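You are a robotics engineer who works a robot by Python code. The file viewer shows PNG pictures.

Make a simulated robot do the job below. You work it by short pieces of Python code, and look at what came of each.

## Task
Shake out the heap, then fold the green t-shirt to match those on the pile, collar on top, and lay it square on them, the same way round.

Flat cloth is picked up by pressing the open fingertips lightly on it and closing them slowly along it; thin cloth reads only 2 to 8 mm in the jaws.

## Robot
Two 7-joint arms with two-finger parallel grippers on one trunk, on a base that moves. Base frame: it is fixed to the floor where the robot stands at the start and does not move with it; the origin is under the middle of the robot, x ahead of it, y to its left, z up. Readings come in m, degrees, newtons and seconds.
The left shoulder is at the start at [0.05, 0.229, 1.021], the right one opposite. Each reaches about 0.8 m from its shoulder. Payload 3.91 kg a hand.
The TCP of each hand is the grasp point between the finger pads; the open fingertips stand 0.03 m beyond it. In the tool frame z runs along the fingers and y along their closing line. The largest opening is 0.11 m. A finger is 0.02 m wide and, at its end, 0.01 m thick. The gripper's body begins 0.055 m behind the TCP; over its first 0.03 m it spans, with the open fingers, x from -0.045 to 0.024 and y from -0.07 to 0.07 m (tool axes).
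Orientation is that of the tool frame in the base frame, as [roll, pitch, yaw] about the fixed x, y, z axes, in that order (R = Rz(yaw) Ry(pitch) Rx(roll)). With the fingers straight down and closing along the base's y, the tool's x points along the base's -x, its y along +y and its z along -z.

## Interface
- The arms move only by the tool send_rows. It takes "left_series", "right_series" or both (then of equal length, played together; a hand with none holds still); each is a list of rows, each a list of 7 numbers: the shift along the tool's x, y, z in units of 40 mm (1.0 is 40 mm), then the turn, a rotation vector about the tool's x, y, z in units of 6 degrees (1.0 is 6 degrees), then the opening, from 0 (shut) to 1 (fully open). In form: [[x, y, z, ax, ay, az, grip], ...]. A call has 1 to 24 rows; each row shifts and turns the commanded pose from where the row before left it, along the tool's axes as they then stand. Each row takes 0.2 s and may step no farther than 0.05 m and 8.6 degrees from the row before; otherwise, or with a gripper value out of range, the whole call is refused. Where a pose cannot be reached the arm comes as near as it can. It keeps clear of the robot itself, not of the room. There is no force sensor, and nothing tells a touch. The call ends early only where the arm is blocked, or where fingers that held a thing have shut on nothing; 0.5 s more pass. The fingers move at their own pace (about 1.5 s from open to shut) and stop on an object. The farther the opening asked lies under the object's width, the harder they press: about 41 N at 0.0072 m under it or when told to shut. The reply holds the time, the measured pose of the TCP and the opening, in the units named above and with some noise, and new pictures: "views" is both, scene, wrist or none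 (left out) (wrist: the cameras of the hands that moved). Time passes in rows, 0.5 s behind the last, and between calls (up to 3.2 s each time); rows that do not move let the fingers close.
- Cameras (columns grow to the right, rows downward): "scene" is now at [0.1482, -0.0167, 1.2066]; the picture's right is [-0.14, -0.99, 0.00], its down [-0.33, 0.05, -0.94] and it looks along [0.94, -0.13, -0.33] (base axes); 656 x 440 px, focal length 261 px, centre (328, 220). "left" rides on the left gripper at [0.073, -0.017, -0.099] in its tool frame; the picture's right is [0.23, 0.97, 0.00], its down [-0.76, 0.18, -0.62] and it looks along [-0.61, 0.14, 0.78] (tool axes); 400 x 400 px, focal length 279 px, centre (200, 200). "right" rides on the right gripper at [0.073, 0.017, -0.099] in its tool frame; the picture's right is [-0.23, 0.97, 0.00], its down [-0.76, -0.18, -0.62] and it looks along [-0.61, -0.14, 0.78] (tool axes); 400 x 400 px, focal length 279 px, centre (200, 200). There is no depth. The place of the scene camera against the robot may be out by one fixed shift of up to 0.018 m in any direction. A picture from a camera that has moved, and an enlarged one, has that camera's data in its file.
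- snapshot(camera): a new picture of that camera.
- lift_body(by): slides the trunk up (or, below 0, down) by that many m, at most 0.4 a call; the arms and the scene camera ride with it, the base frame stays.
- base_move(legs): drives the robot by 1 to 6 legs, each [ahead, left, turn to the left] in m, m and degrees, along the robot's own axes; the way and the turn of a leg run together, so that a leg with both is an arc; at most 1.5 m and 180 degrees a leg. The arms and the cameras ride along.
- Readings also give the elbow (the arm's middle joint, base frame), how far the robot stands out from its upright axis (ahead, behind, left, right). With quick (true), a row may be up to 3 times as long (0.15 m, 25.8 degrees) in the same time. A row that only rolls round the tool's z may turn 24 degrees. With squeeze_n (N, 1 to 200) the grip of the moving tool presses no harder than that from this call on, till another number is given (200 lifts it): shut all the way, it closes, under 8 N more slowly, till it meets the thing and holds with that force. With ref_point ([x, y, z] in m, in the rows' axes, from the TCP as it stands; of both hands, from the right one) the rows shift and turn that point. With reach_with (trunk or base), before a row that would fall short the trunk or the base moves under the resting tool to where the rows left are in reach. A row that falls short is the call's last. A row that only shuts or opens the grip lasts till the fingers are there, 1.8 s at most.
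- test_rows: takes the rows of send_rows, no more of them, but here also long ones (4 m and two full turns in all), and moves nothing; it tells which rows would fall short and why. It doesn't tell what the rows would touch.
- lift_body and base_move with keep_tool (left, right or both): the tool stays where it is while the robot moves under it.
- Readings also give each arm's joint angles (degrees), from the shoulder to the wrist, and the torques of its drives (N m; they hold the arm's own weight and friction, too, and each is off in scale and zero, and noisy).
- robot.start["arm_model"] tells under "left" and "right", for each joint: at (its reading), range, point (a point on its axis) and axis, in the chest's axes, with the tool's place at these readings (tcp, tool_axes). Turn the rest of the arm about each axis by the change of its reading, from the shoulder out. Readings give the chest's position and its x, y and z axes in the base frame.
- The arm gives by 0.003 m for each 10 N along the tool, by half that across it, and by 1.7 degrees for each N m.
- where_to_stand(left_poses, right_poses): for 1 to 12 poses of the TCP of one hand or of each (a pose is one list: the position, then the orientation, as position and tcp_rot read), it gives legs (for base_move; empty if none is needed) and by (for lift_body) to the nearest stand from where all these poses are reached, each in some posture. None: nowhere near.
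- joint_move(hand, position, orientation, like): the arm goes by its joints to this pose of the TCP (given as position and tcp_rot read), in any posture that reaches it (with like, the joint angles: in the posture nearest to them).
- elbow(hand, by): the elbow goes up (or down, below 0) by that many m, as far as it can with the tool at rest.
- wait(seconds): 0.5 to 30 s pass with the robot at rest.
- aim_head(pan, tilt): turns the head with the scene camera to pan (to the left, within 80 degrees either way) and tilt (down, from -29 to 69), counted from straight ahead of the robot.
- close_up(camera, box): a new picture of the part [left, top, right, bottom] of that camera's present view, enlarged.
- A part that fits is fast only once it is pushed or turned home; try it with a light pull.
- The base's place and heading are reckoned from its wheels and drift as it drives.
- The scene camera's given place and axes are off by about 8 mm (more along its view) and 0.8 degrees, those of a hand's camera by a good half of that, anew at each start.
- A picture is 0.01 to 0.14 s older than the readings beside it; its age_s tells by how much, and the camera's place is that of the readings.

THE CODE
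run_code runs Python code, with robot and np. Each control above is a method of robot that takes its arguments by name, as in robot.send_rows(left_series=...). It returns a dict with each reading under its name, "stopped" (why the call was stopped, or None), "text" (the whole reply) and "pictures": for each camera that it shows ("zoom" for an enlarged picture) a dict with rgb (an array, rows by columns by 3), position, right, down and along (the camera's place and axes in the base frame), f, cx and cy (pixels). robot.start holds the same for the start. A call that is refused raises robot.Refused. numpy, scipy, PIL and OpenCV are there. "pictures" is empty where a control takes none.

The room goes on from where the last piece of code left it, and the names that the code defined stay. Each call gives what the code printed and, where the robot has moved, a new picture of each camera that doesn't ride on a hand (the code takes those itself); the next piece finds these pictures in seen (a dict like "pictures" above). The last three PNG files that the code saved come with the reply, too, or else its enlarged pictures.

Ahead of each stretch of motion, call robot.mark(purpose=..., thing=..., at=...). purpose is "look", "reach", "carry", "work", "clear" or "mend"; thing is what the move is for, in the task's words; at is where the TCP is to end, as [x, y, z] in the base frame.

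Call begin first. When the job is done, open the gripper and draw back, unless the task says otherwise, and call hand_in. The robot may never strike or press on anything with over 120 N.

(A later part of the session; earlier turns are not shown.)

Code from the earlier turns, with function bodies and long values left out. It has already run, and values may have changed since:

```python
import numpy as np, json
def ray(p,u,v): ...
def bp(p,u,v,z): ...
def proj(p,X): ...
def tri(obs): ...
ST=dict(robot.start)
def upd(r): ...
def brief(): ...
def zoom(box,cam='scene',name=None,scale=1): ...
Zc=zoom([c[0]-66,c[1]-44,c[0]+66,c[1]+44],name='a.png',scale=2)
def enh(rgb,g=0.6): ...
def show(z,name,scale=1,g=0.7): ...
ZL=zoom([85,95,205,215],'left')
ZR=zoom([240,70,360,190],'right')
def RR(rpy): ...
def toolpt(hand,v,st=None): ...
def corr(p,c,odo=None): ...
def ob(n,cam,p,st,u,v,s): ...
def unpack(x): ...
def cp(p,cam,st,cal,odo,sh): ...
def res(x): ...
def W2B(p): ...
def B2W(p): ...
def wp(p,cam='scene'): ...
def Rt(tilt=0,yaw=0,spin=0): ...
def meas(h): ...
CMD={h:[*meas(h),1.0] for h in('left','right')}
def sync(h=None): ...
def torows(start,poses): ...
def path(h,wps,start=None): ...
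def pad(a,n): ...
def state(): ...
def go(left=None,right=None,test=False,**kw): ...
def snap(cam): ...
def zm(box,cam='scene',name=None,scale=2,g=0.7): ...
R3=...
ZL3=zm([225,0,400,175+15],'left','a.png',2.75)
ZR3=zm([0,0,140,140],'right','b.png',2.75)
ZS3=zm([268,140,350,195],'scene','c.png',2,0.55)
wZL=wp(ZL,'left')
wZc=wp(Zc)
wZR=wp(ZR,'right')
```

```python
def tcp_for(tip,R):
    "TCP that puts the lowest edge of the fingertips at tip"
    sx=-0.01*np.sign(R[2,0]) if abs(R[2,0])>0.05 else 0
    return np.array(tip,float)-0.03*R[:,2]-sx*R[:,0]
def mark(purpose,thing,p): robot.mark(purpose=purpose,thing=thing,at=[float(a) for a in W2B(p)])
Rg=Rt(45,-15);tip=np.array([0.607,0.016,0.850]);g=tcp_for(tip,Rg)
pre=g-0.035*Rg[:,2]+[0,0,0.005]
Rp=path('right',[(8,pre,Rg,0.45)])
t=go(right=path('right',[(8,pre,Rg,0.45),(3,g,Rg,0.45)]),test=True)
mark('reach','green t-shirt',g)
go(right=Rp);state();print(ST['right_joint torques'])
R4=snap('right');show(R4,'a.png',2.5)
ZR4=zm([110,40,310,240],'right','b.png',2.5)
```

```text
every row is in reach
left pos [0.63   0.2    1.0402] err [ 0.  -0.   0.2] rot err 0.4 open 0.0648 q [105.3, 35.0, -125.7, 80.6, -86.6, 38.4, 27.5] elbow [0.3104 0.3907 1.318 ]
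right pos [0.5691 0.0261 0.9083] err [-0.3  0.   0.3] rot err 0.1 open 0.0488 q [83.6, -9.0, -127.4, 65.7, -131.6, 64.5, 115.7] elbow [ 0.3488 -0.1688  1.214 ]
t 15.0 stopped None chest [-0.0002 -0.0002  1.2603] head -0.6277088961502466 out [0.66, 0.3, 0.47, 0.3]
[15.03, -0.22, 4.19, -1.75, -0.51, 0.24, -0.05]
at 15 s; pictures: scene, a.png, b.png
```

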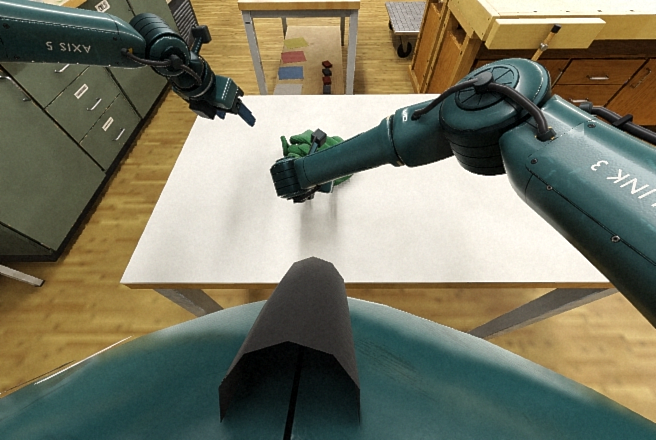

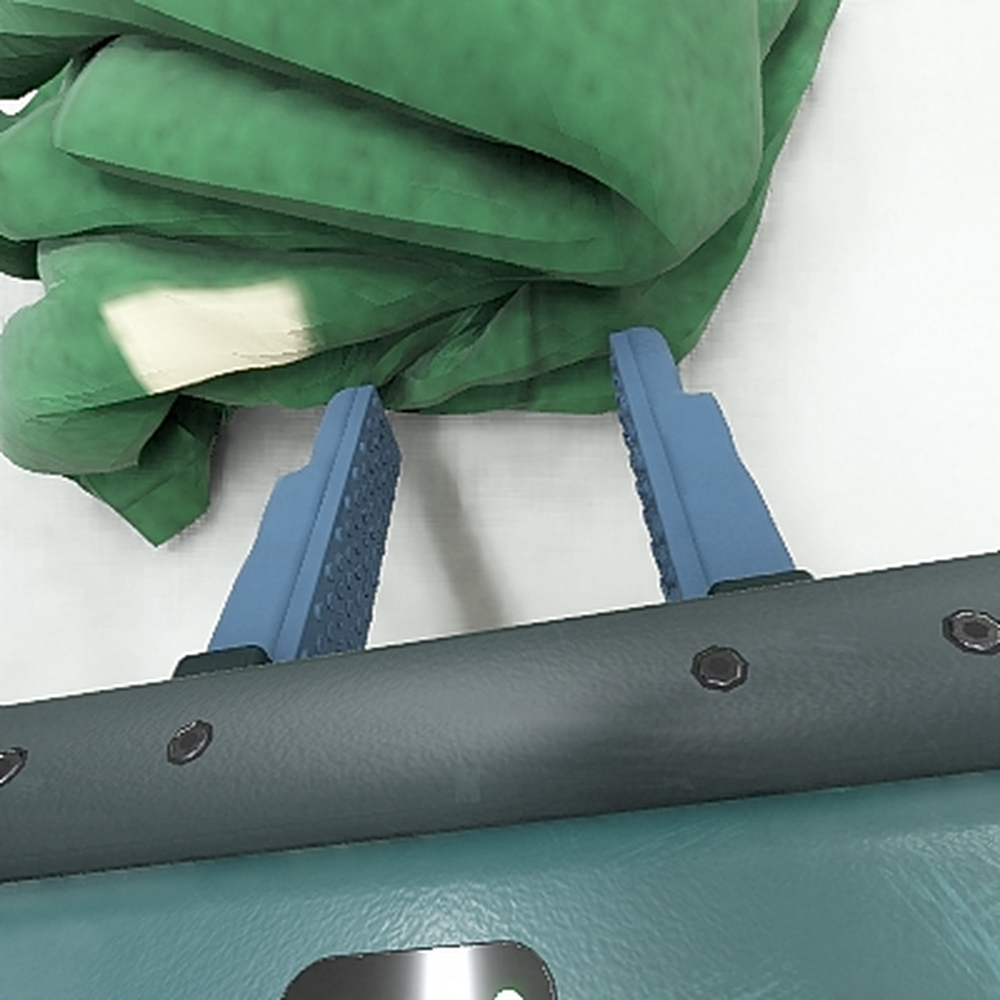

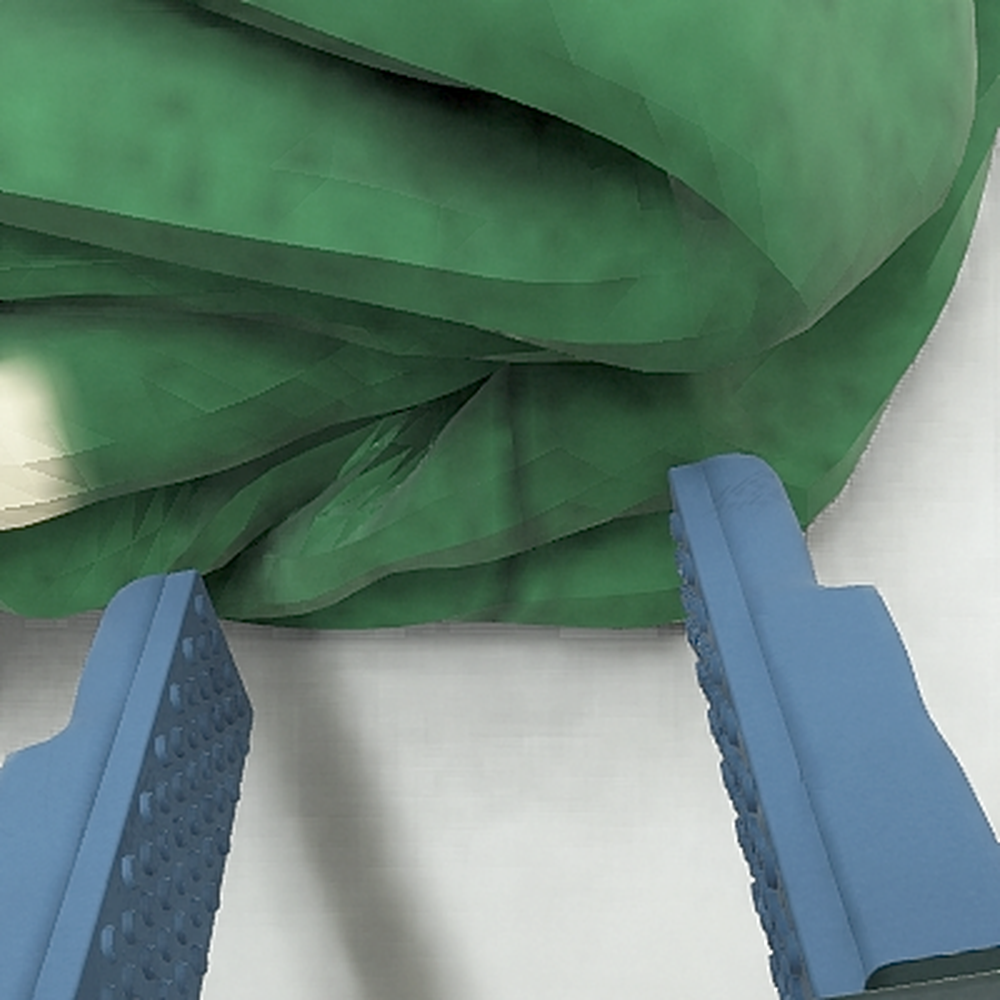

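```python
print(tri([(ZS3,848/2,697/2),(ZR4,497/2.5,625/2.5)]))
print(tri([(ZS3,890/2,642/2),(ZR4,522/2.5,545/2.5)]))
print(tri([(ZS3,930/2,532/2),(ZR4,512/2.5,368/2.5)]))
print('bk',tri([(ZS3,209/2,668/2),(R4,157/2.5,546/2.5),(ZR3,204/2.75,608/2.75)]))
print(2.5*proj(ZR4,tip),[2.5*proj(ZR4,tip+s*0.024*Rg[:,1]) for s in(-1,1)])
```

```text
(array([0.5949, 0.0181, 0.8491]), [array([0., 0.]), array([ 0.1, -0.1])])
(array([0.6013, 0.0108, 0.8556]), [array([ 0.5, -0. ]), array([-0.3,  0.2])])
(array([0.6205, 0.0034, 0.862 ]), [array([ 2.7, -0.5]), array([-2.3,  1.8])])
bk (array([0.6029, 0.1281, 0.853 ]), [array([-7.7, -9.8]), array([-0.6,  3.3]), array([13.9,  2.4])])
[473.8298 537.0566] [array([302.2961, 572.313 ]), array([652.0379, 500.4285])]
at 15 s; pictures: none, as the robot has not moved
```

```python
tip=np.array([0.609,0.014,0.848]);g=tcp_for(tip,Rg)
mark('reach','green t-shirt',g)
go(right=path('right',[(4,g,Rg,0.45),(1,None,None,None)]));print(ST['right_joint torques'],meas('right')[0]-g)
go(right=path('right',[(8,g,Rg,0.0),(1,None,None,None)]));state();print(ST['right_joint torques'])
R5=snap('right');show(R5,'a.png',2.5)
```

```text
[7.82, 0.42, 1.47, -0.75, 0.7, -0.52, 0.02] [-0.0009  0.0012  0.0076]
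left pos [0.629  0.2001 1.0413] err [-1.   0.1  1.3] rot err 0.4 open 0.0648 q [105.2, 35.0, -125.8, 80.5, -86.7, 38.3, 27.5] elbow [0.3114 0.3905 1.3188]
right pos [0.5969 0.0163 0.8836] err [ 1.6 -1.4  7.3] rot err 1.3 open 0.0064 q [76.3, -9.4, -124.2, 53.9, -136.5, 60.9, 109.5] elbow [ 0.3402 -0.1657  1.178 ]
t 23.1 stopped None chest [-0.0016 -0.0003  1.2612] head -0.6277088961502466 out [0.66, 0.3, 0.47, 0.3]
[6.93, -2.37, 2.65, 0.39, 0.98, -1.24, 0.07]
at 23 s; pictures: scene, a.png
```

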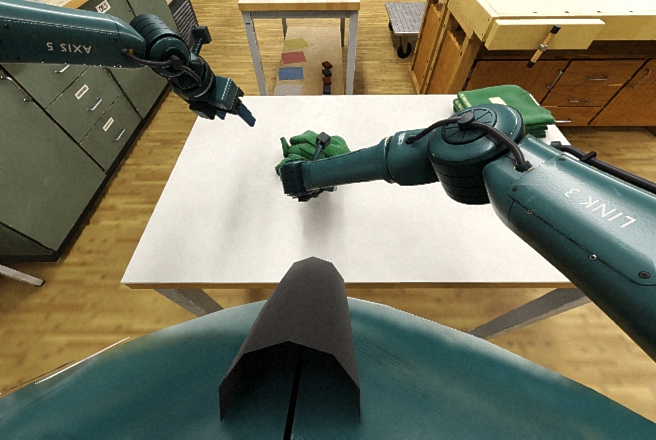

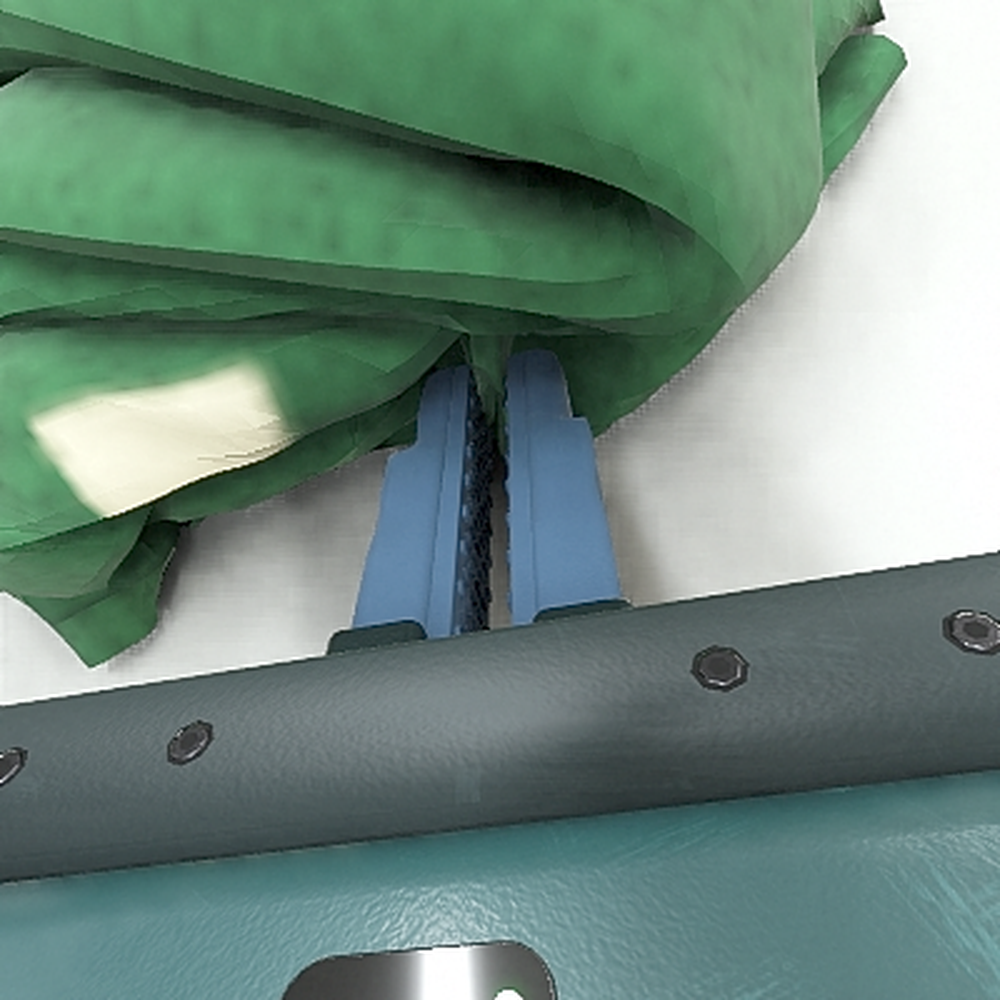

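```python
top=[0.56,-0.06,1.44]
Rp=path('right',[(4,[0.59,0.01,0.96],Rg,0),(14,top,Rt(50,20),0),(2,None,None,None)])
Lp=path('left',[(8,[0.52,0.33,1.1],Rt(45,-35),0.7),(10,[0.45,0.3,1.2],Rt(65,-45),0.8)])
t=go(left=Lp,right=Rp,test=True)
if 'every row' in t['text']:
    mark('work','green t-shirt',top)
    go(left=Lp,right=Rp);state()
    upd(robot.aim_head(pan=-3,tilt=28))
    S=snap('scene');show(S,'a.png',2)
    L=snap('left');show(L,'b.png',2.5)
```

```text
every row is in reach
left pos [0.4504 0.3    1.2005] err [0.4 0.  0.5] rot err 0.1 open 0.088 q [116.4, 94.5, -111.2, 120.4, -59.9, 35.1, -32.6] elbow [0.0536 0.539  1.2521]
right pos [ 0.56   -0.0595  1.4403] err [0.  0.5 0.3] rot err 0.3 open 0.0036 q [128.3, 24.2, -89.1, 79.0, -89.1, 72.7, 39.6] elbow [ 0.2749 -0.3408  1.4418]
t 27.3 stopped None chest [0.     0.0002 1.2611] head -0.6277088961502466 out [0.59, 0.3, 0.6, 0.4]
at 30 s; pictures: scene, a.png, b.png
```

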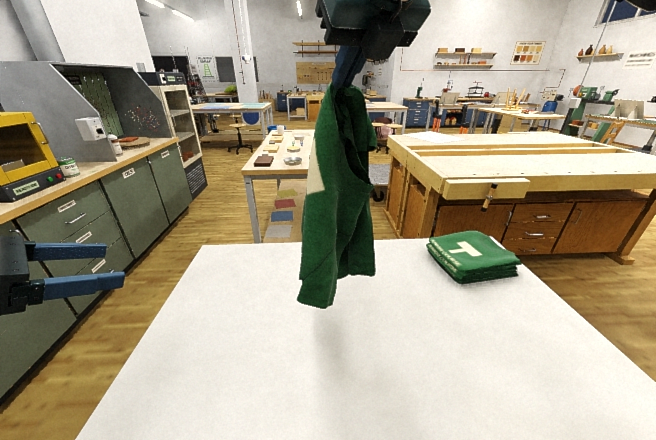

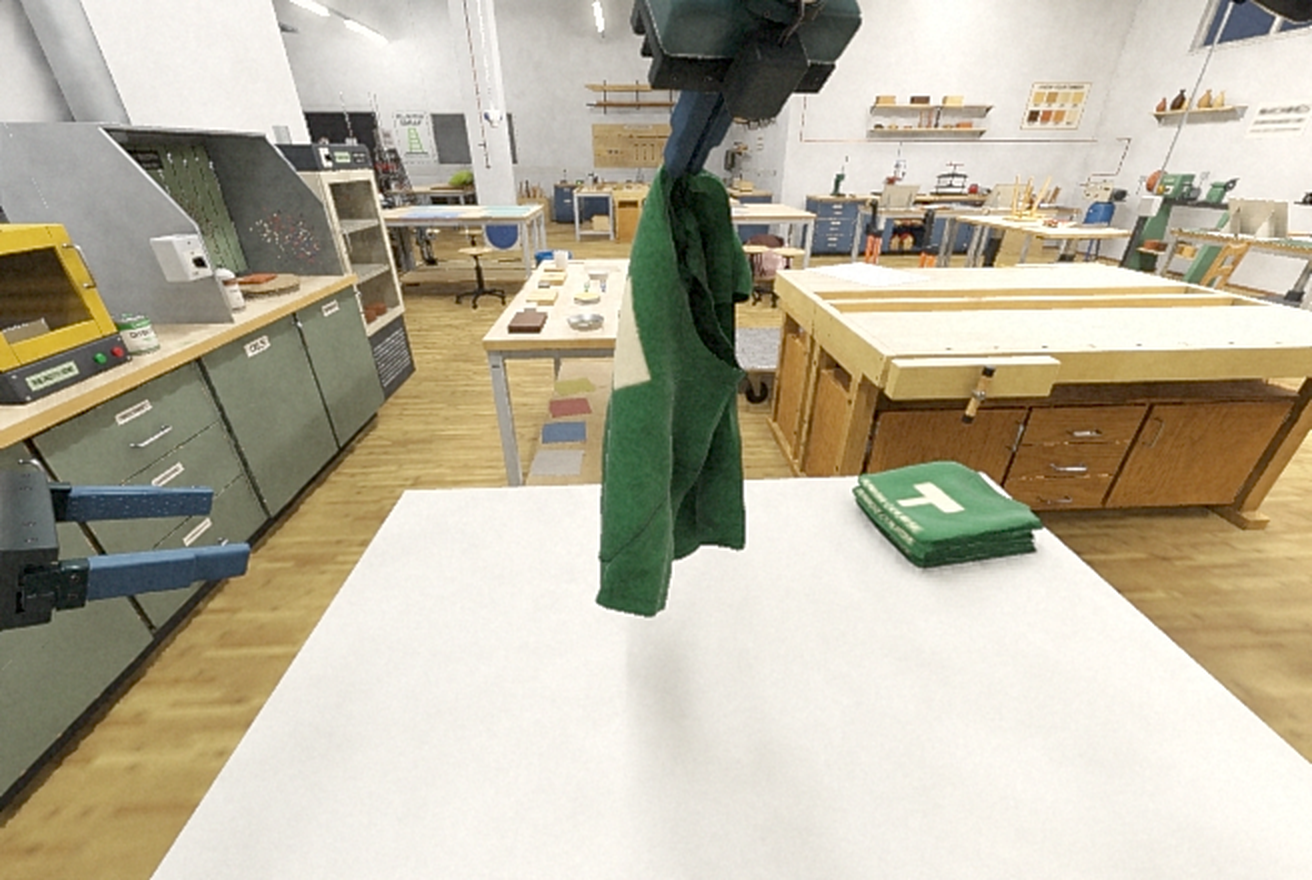

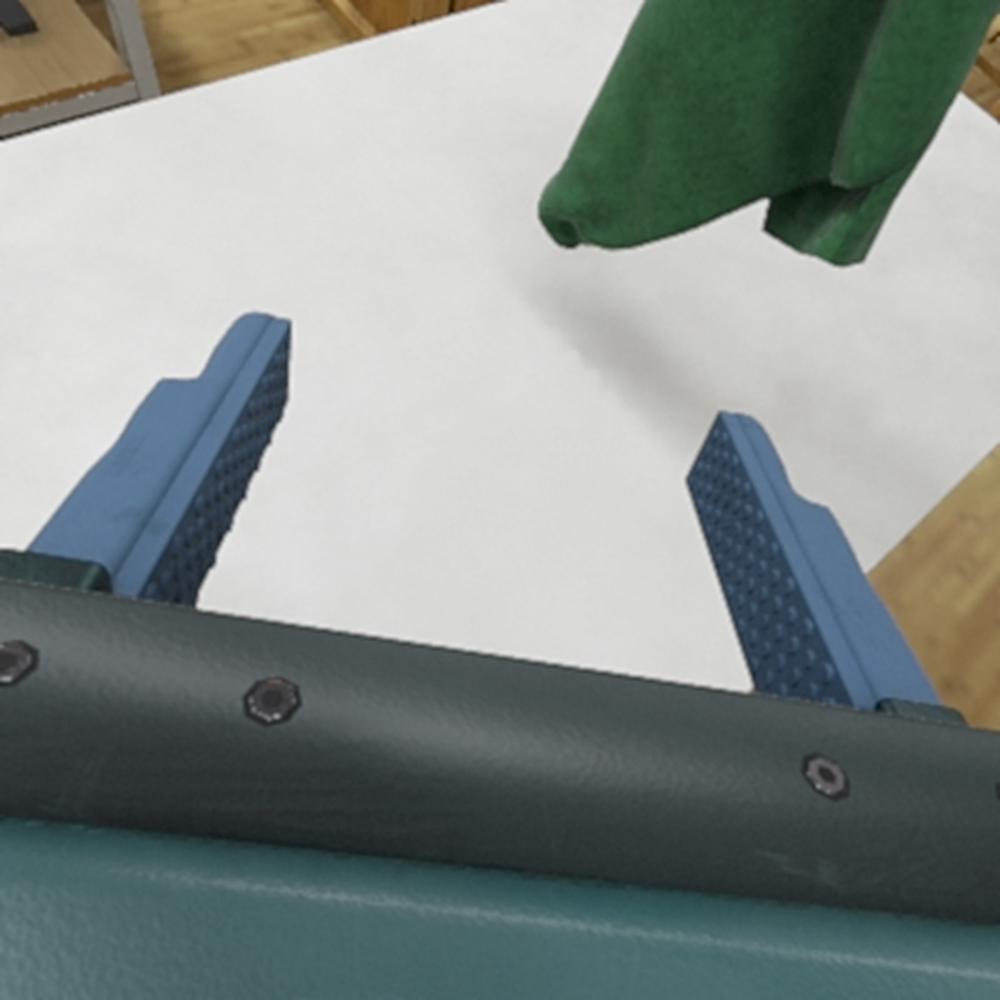

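```python
ZA=zm([270,75,410,205],'scene','a.png',2.4,0.5)
ZB=zm([270,185,410,315],'scene','b.png',2.4,0.5)
Rr=snap('right');show(Rr,'c.png',2.5,0.6)
print(ZA['rgb'].shape)
```

```text
(440, 656, 3)
at 31 s; pictures: a.png, b.png, c.png
```

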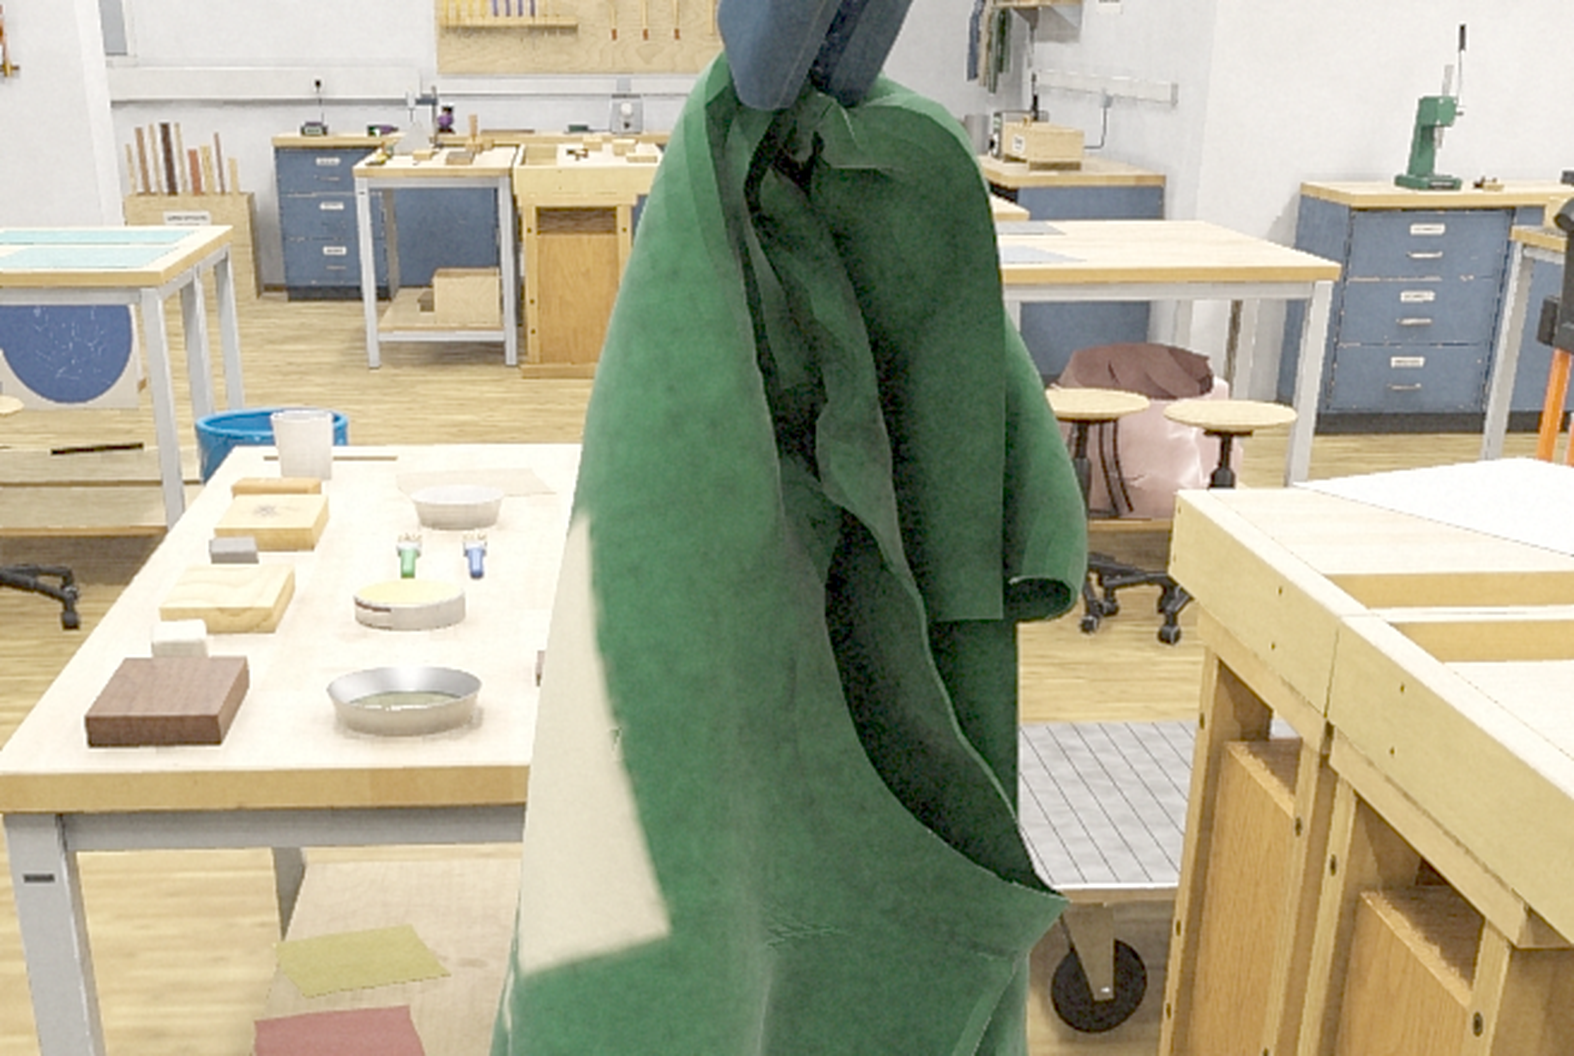

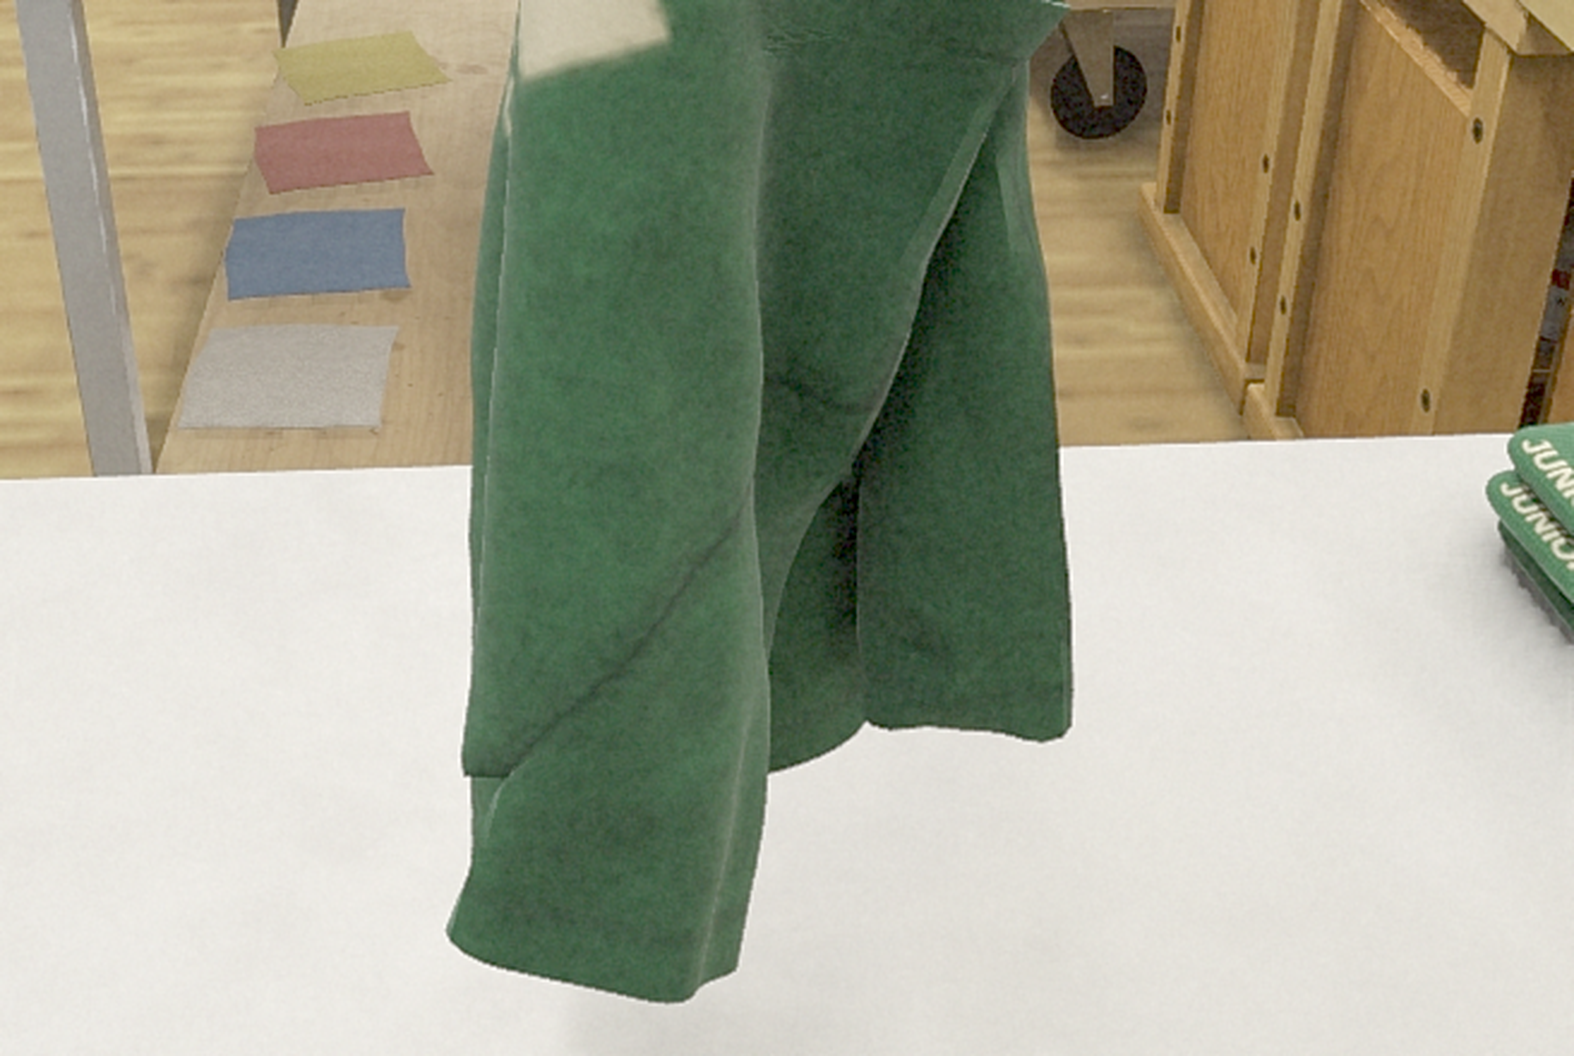

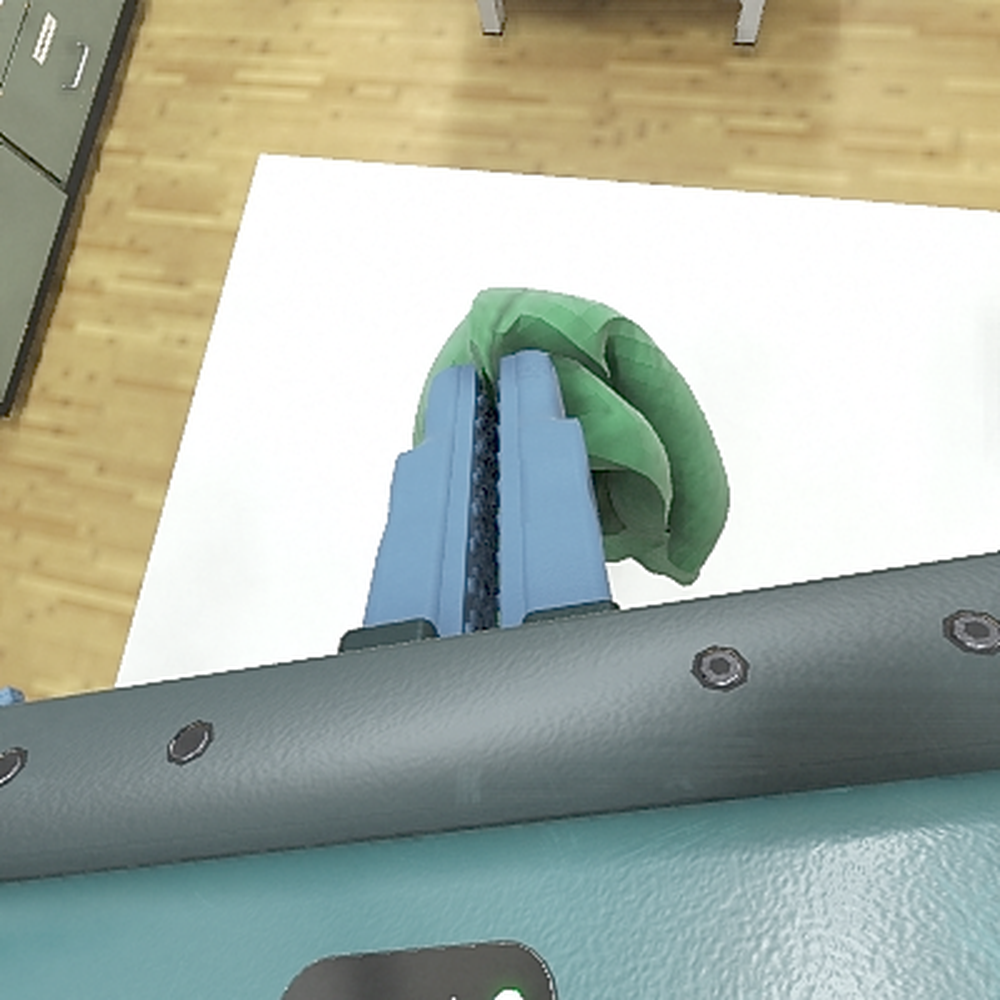

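```python
def atx(p,u,v,x):
    d=ray(p,u,v);return p['position']+d*(x-p['position'][0])/d[0]
for xx in(0.52,0.56,0.6):print(xx,atx(ZB,870/2.4,412/2.4,xx),atx(ZA,1065/2.4,900/2.4,xx),atx(ZB,690/2.4,1002/2.4,xx))
print(tri([(ZB,448/2.4,932/2.4),(L,764/2.5,230/2.5)]),tri([(ZB,690/2.4,1002/2.4),(L,845/2.5,266/2.5)]))
tipR=CMD['right'][0]+0.03*CMD['right'][1][:,2]
Rn=Rt(28,-45);pn=tipR+[0.01,0.02,0.03]-0.03*Rn[:,2]
Rp=path('right',[(12,pn,Rn,0),(4,None,None,None)])
Lp=path('left',[(12,[0.43,0.09,1.2],Rt(85,-35),0.7)])
t=go(left=Lp,right=Rp,test=True)
if 'every row' in t['text']:
    mark('reach','green t-shirt',[0.43,0.09,1.2])
    go(left=Lp,right=Rp);state()
    S=snap('scene')
    L=snap('left');show(L,'b.png',2.5,0.55)
    ZB=zm([235,130,415,250+30],'scene','a.png',2.4,0.5)
```

```text
0.52 [ 0.52   -0.0676  1.1883] [ 0.52   -0.1011  1.2772] [ 0.52   -0.0297  1.0189]
0.56 [ 0.56   -0.0736  1.163 ] [ 0.56   -0.1108  1.2615] [ 0.56   -0.0317  0.9755]
0.6 [ 0.6    -0.0797  1.1378] [ 0.6    -0.1204  1.2459] [ 0.6    -0.0336  0.932 ]
(array([0.5156, 0.0241, 1.0639]), [array([  4.7, -18.4]), array([-0.2,  8. ])]) (array([ 0.4863, -0.0278,  1.0543]), [array([-0.5,  1.5]), array([ 0.1, -0.6])])
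right hand would fall short: row 9, 10, 11, 12 (row 9: the arm is stretched; short by 0.004 m and 6.0 degrees; no clear posture reaches the last pose from here; it does with the base 0.2 m ahead and 0.0 to the left; with reach_with the robot looks for a place from which the rows are in reach)
at 31 s; pictures: scene
```

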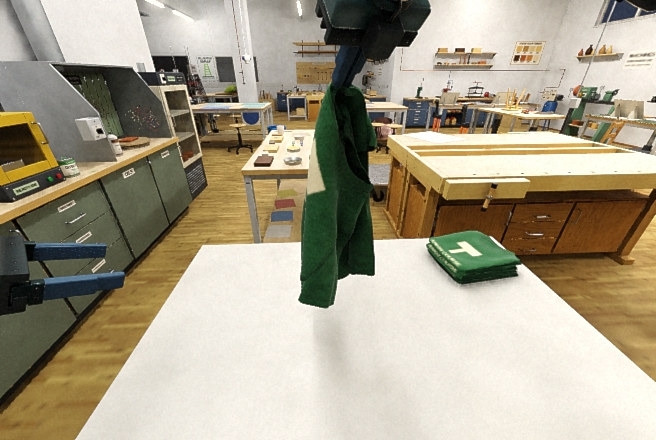

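```python
Rn=Rt(50,-28);pn=tipR+[0.03,-0.01,0.0]-0.03*Rn[:,2]
Rp=path('right',[(10,pn,Rn,0),(6,None,None,None)])
Lp=path('left',[(12,[0.41,0.06,1.21],Rt(88,-35),0.7)])
t=go(left=Lp,right=Rp,test=True)
if 'every row' in t['text']:
    mark('reach','green t-shirt',[0.41,0.06,1.21])
    go(left=Lp,right=Rp);state()
    S=snap('scene')
    L=snap('left');show(L,'b.png',2.5,0.55)
    ZB=zm([235,130,415,280],'scene','a.png',2.4,0.5)
```

```text
left hand would fall short: row 9, 10, 11, 12 (row 9: joint 4, 5 at its end (1 is at the shoulder); short by 0.018 m and 2.0 degrees; the last pose is in reach with the trunk moved by -0.15 m; with reach_with the robot looks for a place from which the rows are in reach)
at 31 s; pictures: scene
```

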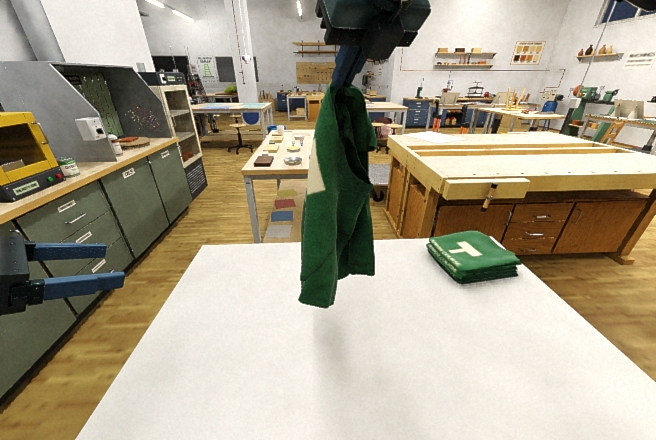

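```python
Rn=Rt(55,-25);pn=np.array([0.675,-0.07,1.42])-0.03*Rn[:,2]
Rp=path('right',[(10,pn,Rn,0),(6,None,None,None)])
Lp=path('left',[(12,[0.47,0.04,1.21],Rt(85,-35),0.7)])
t=go(left=Lp,right=Rp,test=True)
if 'every row' in t['text']:
    mark('reach','green t-shirt',[0.47,0.04,1.21])
    go(left=Lp,right=Rp);state()
    S=snap('scene')
    L=snap('left');show(L,'b.png',2.5,0.55)
    ZB=zm([235,130,415,250],'scene','a.png',2.4,0.5)
```

```text
every row is in reach
left pos [0.4711 0.0401 1.2095] err [ 1.1  0.1 -0.5] rot err 0.2 open 0.076 q [30.3, 23.8, -32.9, 133.5, -163.5, 57.9, 25.3] elbow [0.2137 0.3417 1.021 ]
right pos [ 0.6527 -0.0588  1.4367] err [-0.1  0.8 -0.5] rot err 0.2 open 0.0032 q [126.6, -7.5, -105.3, 34.8, -102.5, 84.1, 62.1] elbow [ 0.2961 -0.172   1.4382]
t 34.4 stopped None chest [ 0.0001 -0.      1.2607] head -0.6277088961502466 out [0.69, 0.3, 0.42, 0.3]
at 35 s; pictures: scene, b.png, a.png
```

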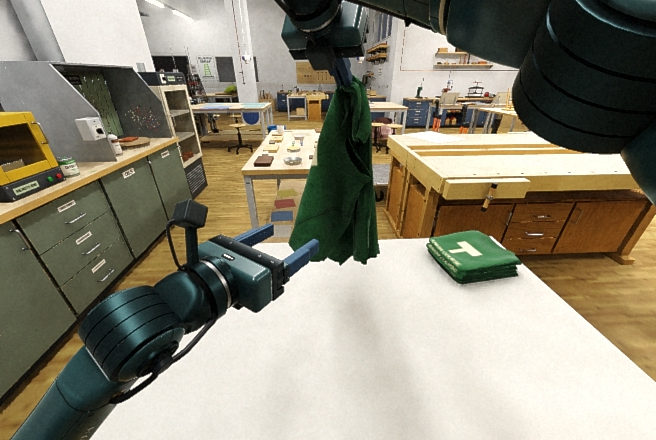

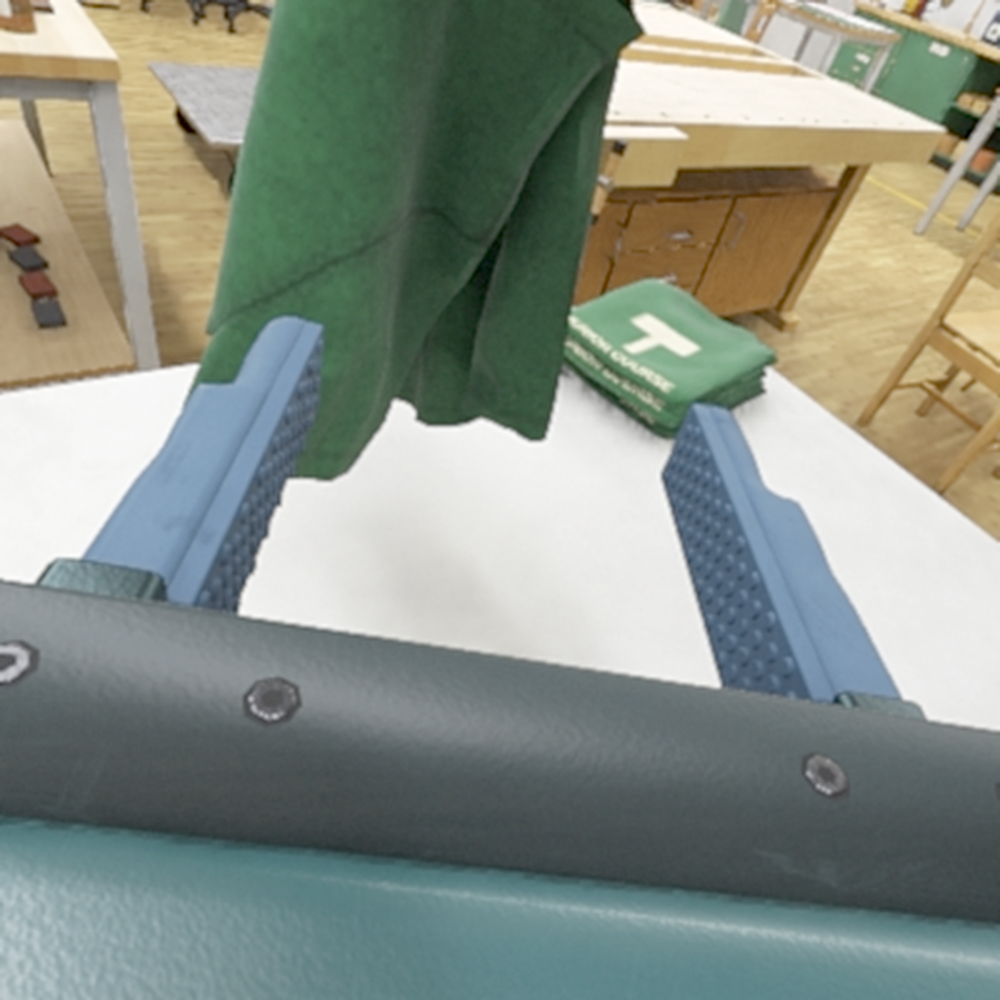

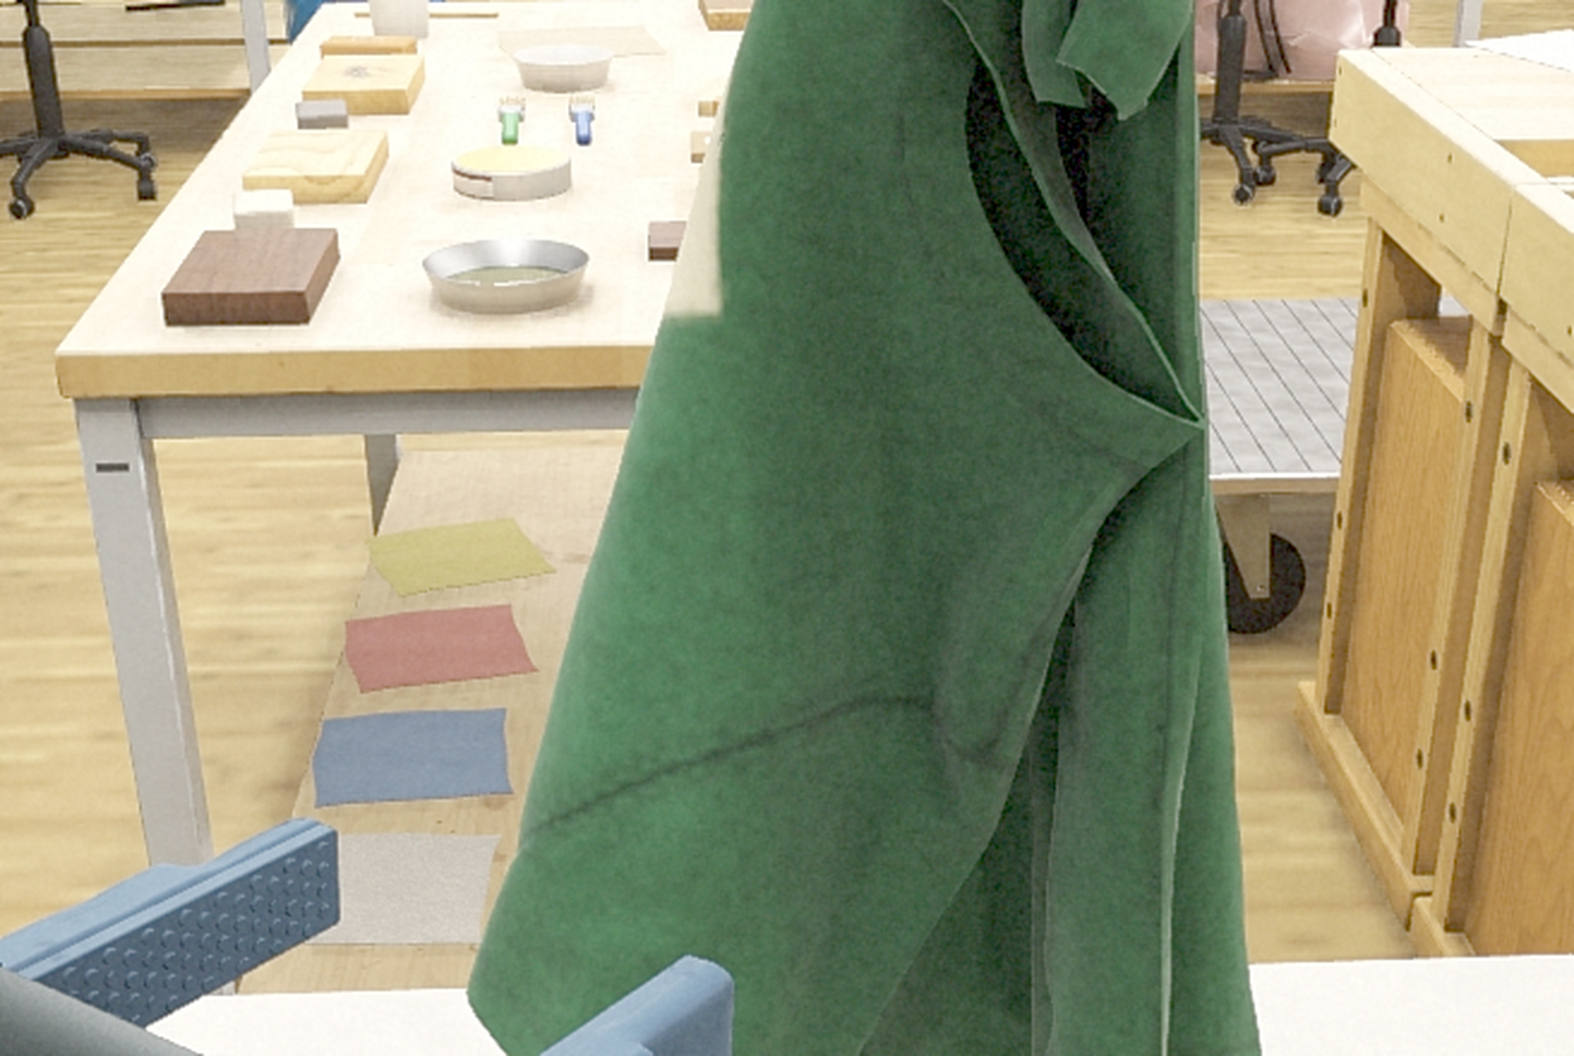

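```python
ZLb=zm([70,0,270,200],'left','b.png',2.5,0.5)
ZB=zm([250,140,415,250],'scene','a.png',2.4,0.5)
```

```text
at 36 s; pictures: b.png, a.png
```

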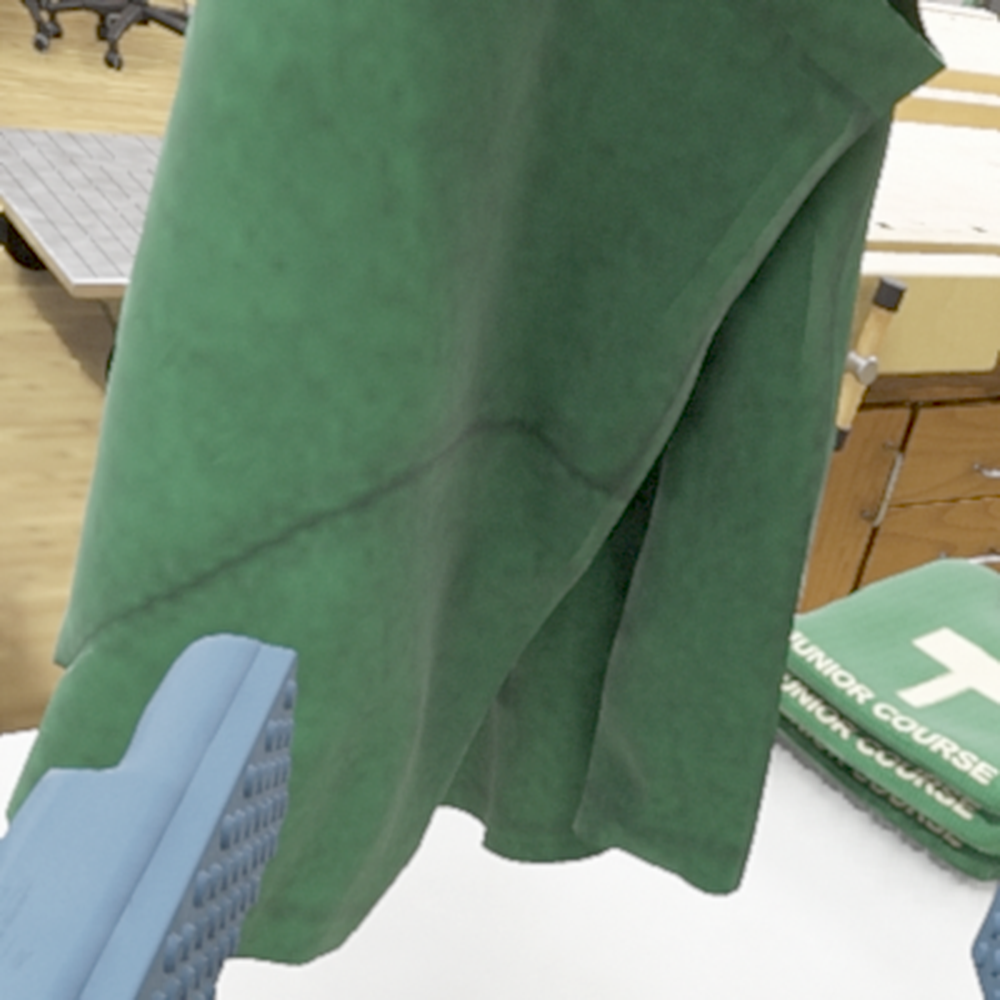

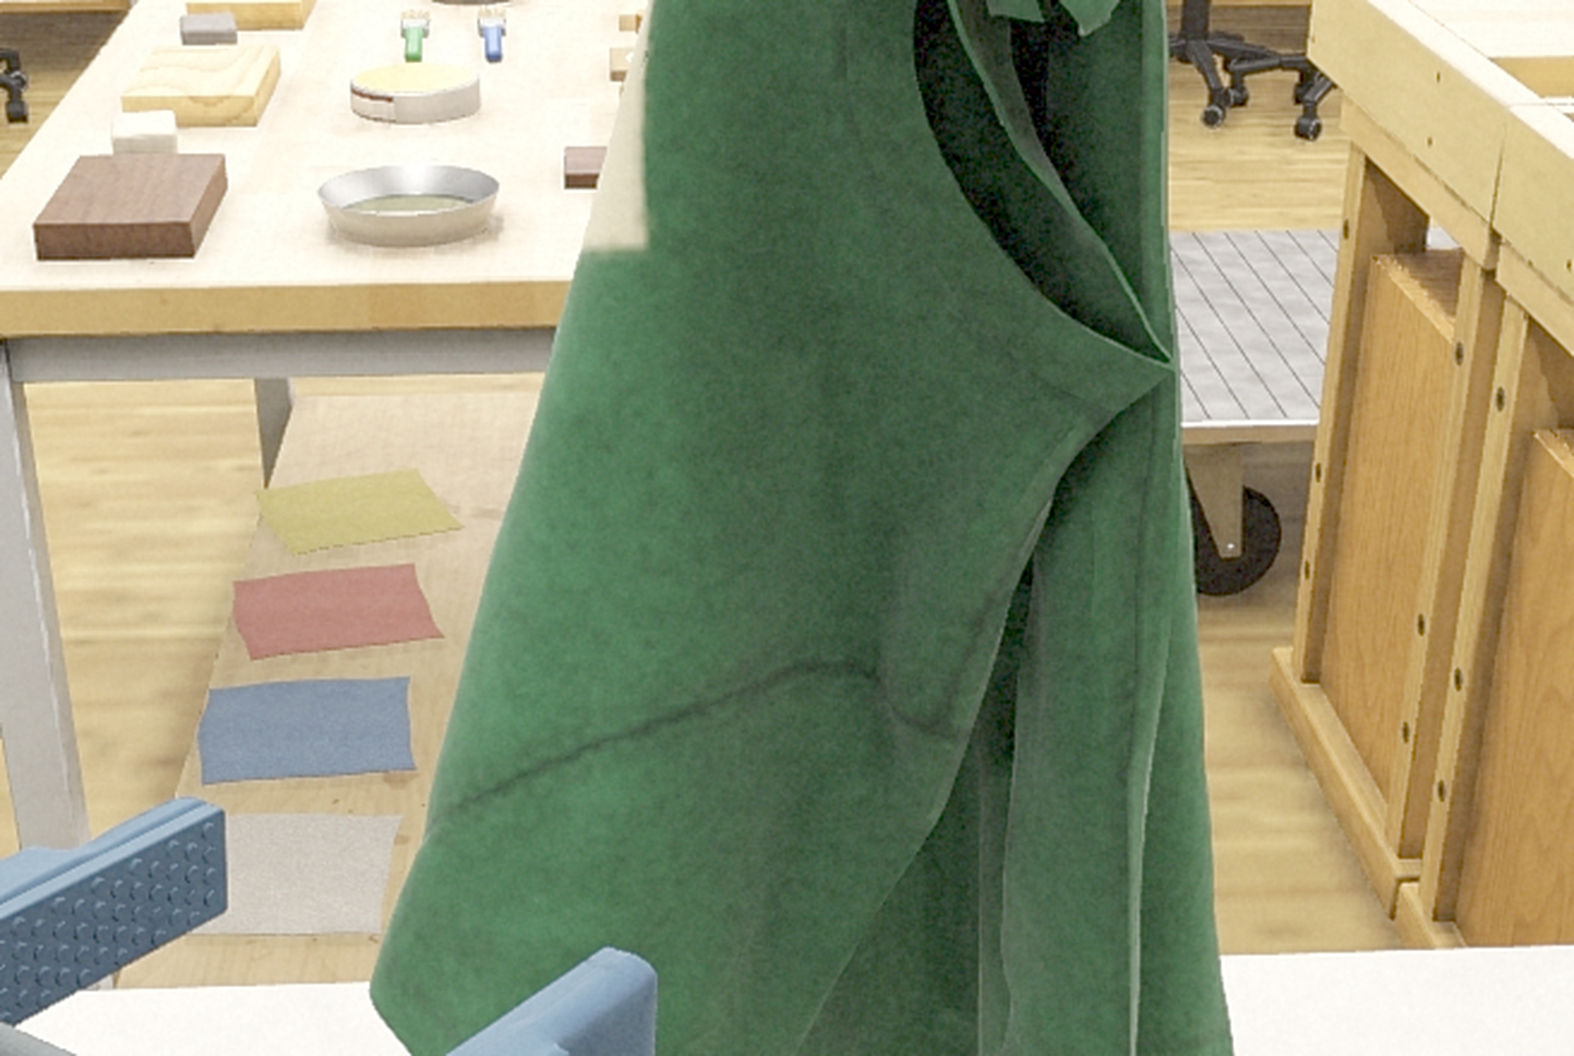

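```python
for n,a,b in [('collar',(1172,369),(944,68)),('neckbase',(1108,415),(880,118)),('shoulder',(955,742),(618,497)),('valley',(872,675),(530,430)),('ridge',(800,666),(475,430)),('armpit',(445,810),(80,645)),('cuff low',(371,992),(8,815))]:
    print(n,tri([(ZB,a[0]/2.4,a[1]/2.4),(ZLb,b[0]/2.5,b[1]/2.5)]))
```

```text
collar (array([ 0.6304, -0.1239,  1.2486]), [array([0.1, 1.2]), array([ 0. , -1.5])])
neckbase (array([ 0.6301, -0.1112,  1.2392]), [array([0.1, 0.8]), array([ 0., -1.])])
shoulder (array([ 0.6495, -0.0851,  1.154 ]), [array([-0. , -0.8]), array([0.1, 0.9])])
valley (array([ 0.6622, -0.0669,  1.1648]), [array([-0.1, -0.1]), array([0.1, 0.1])])
ridge (array([ 0.6578, -0.0499,  1.1687]), [array([-0. ,  1.7]), array([-0.1, -1.9])])
armpit (array([0.6559, 0.0337, 1.1322]), [array([-1. ,  5.3]), array([ 0.1, -6.3])])
cuff low (array([0.6509, 0.0522, 1.0914]), [array([ 1.2, -3.9]), array([-0.4,  4.5])])
at 36 s; pictures: none, as the robot has not moved
```

```python
ZC=zm([285,190,405,270],'scene','a.png',2.0,0.5)
ZLc=zm([130,70,250,190],'left','b.png',2.5,0.5)
```

```text
at 36 s; pictures: a.png, b.png
```

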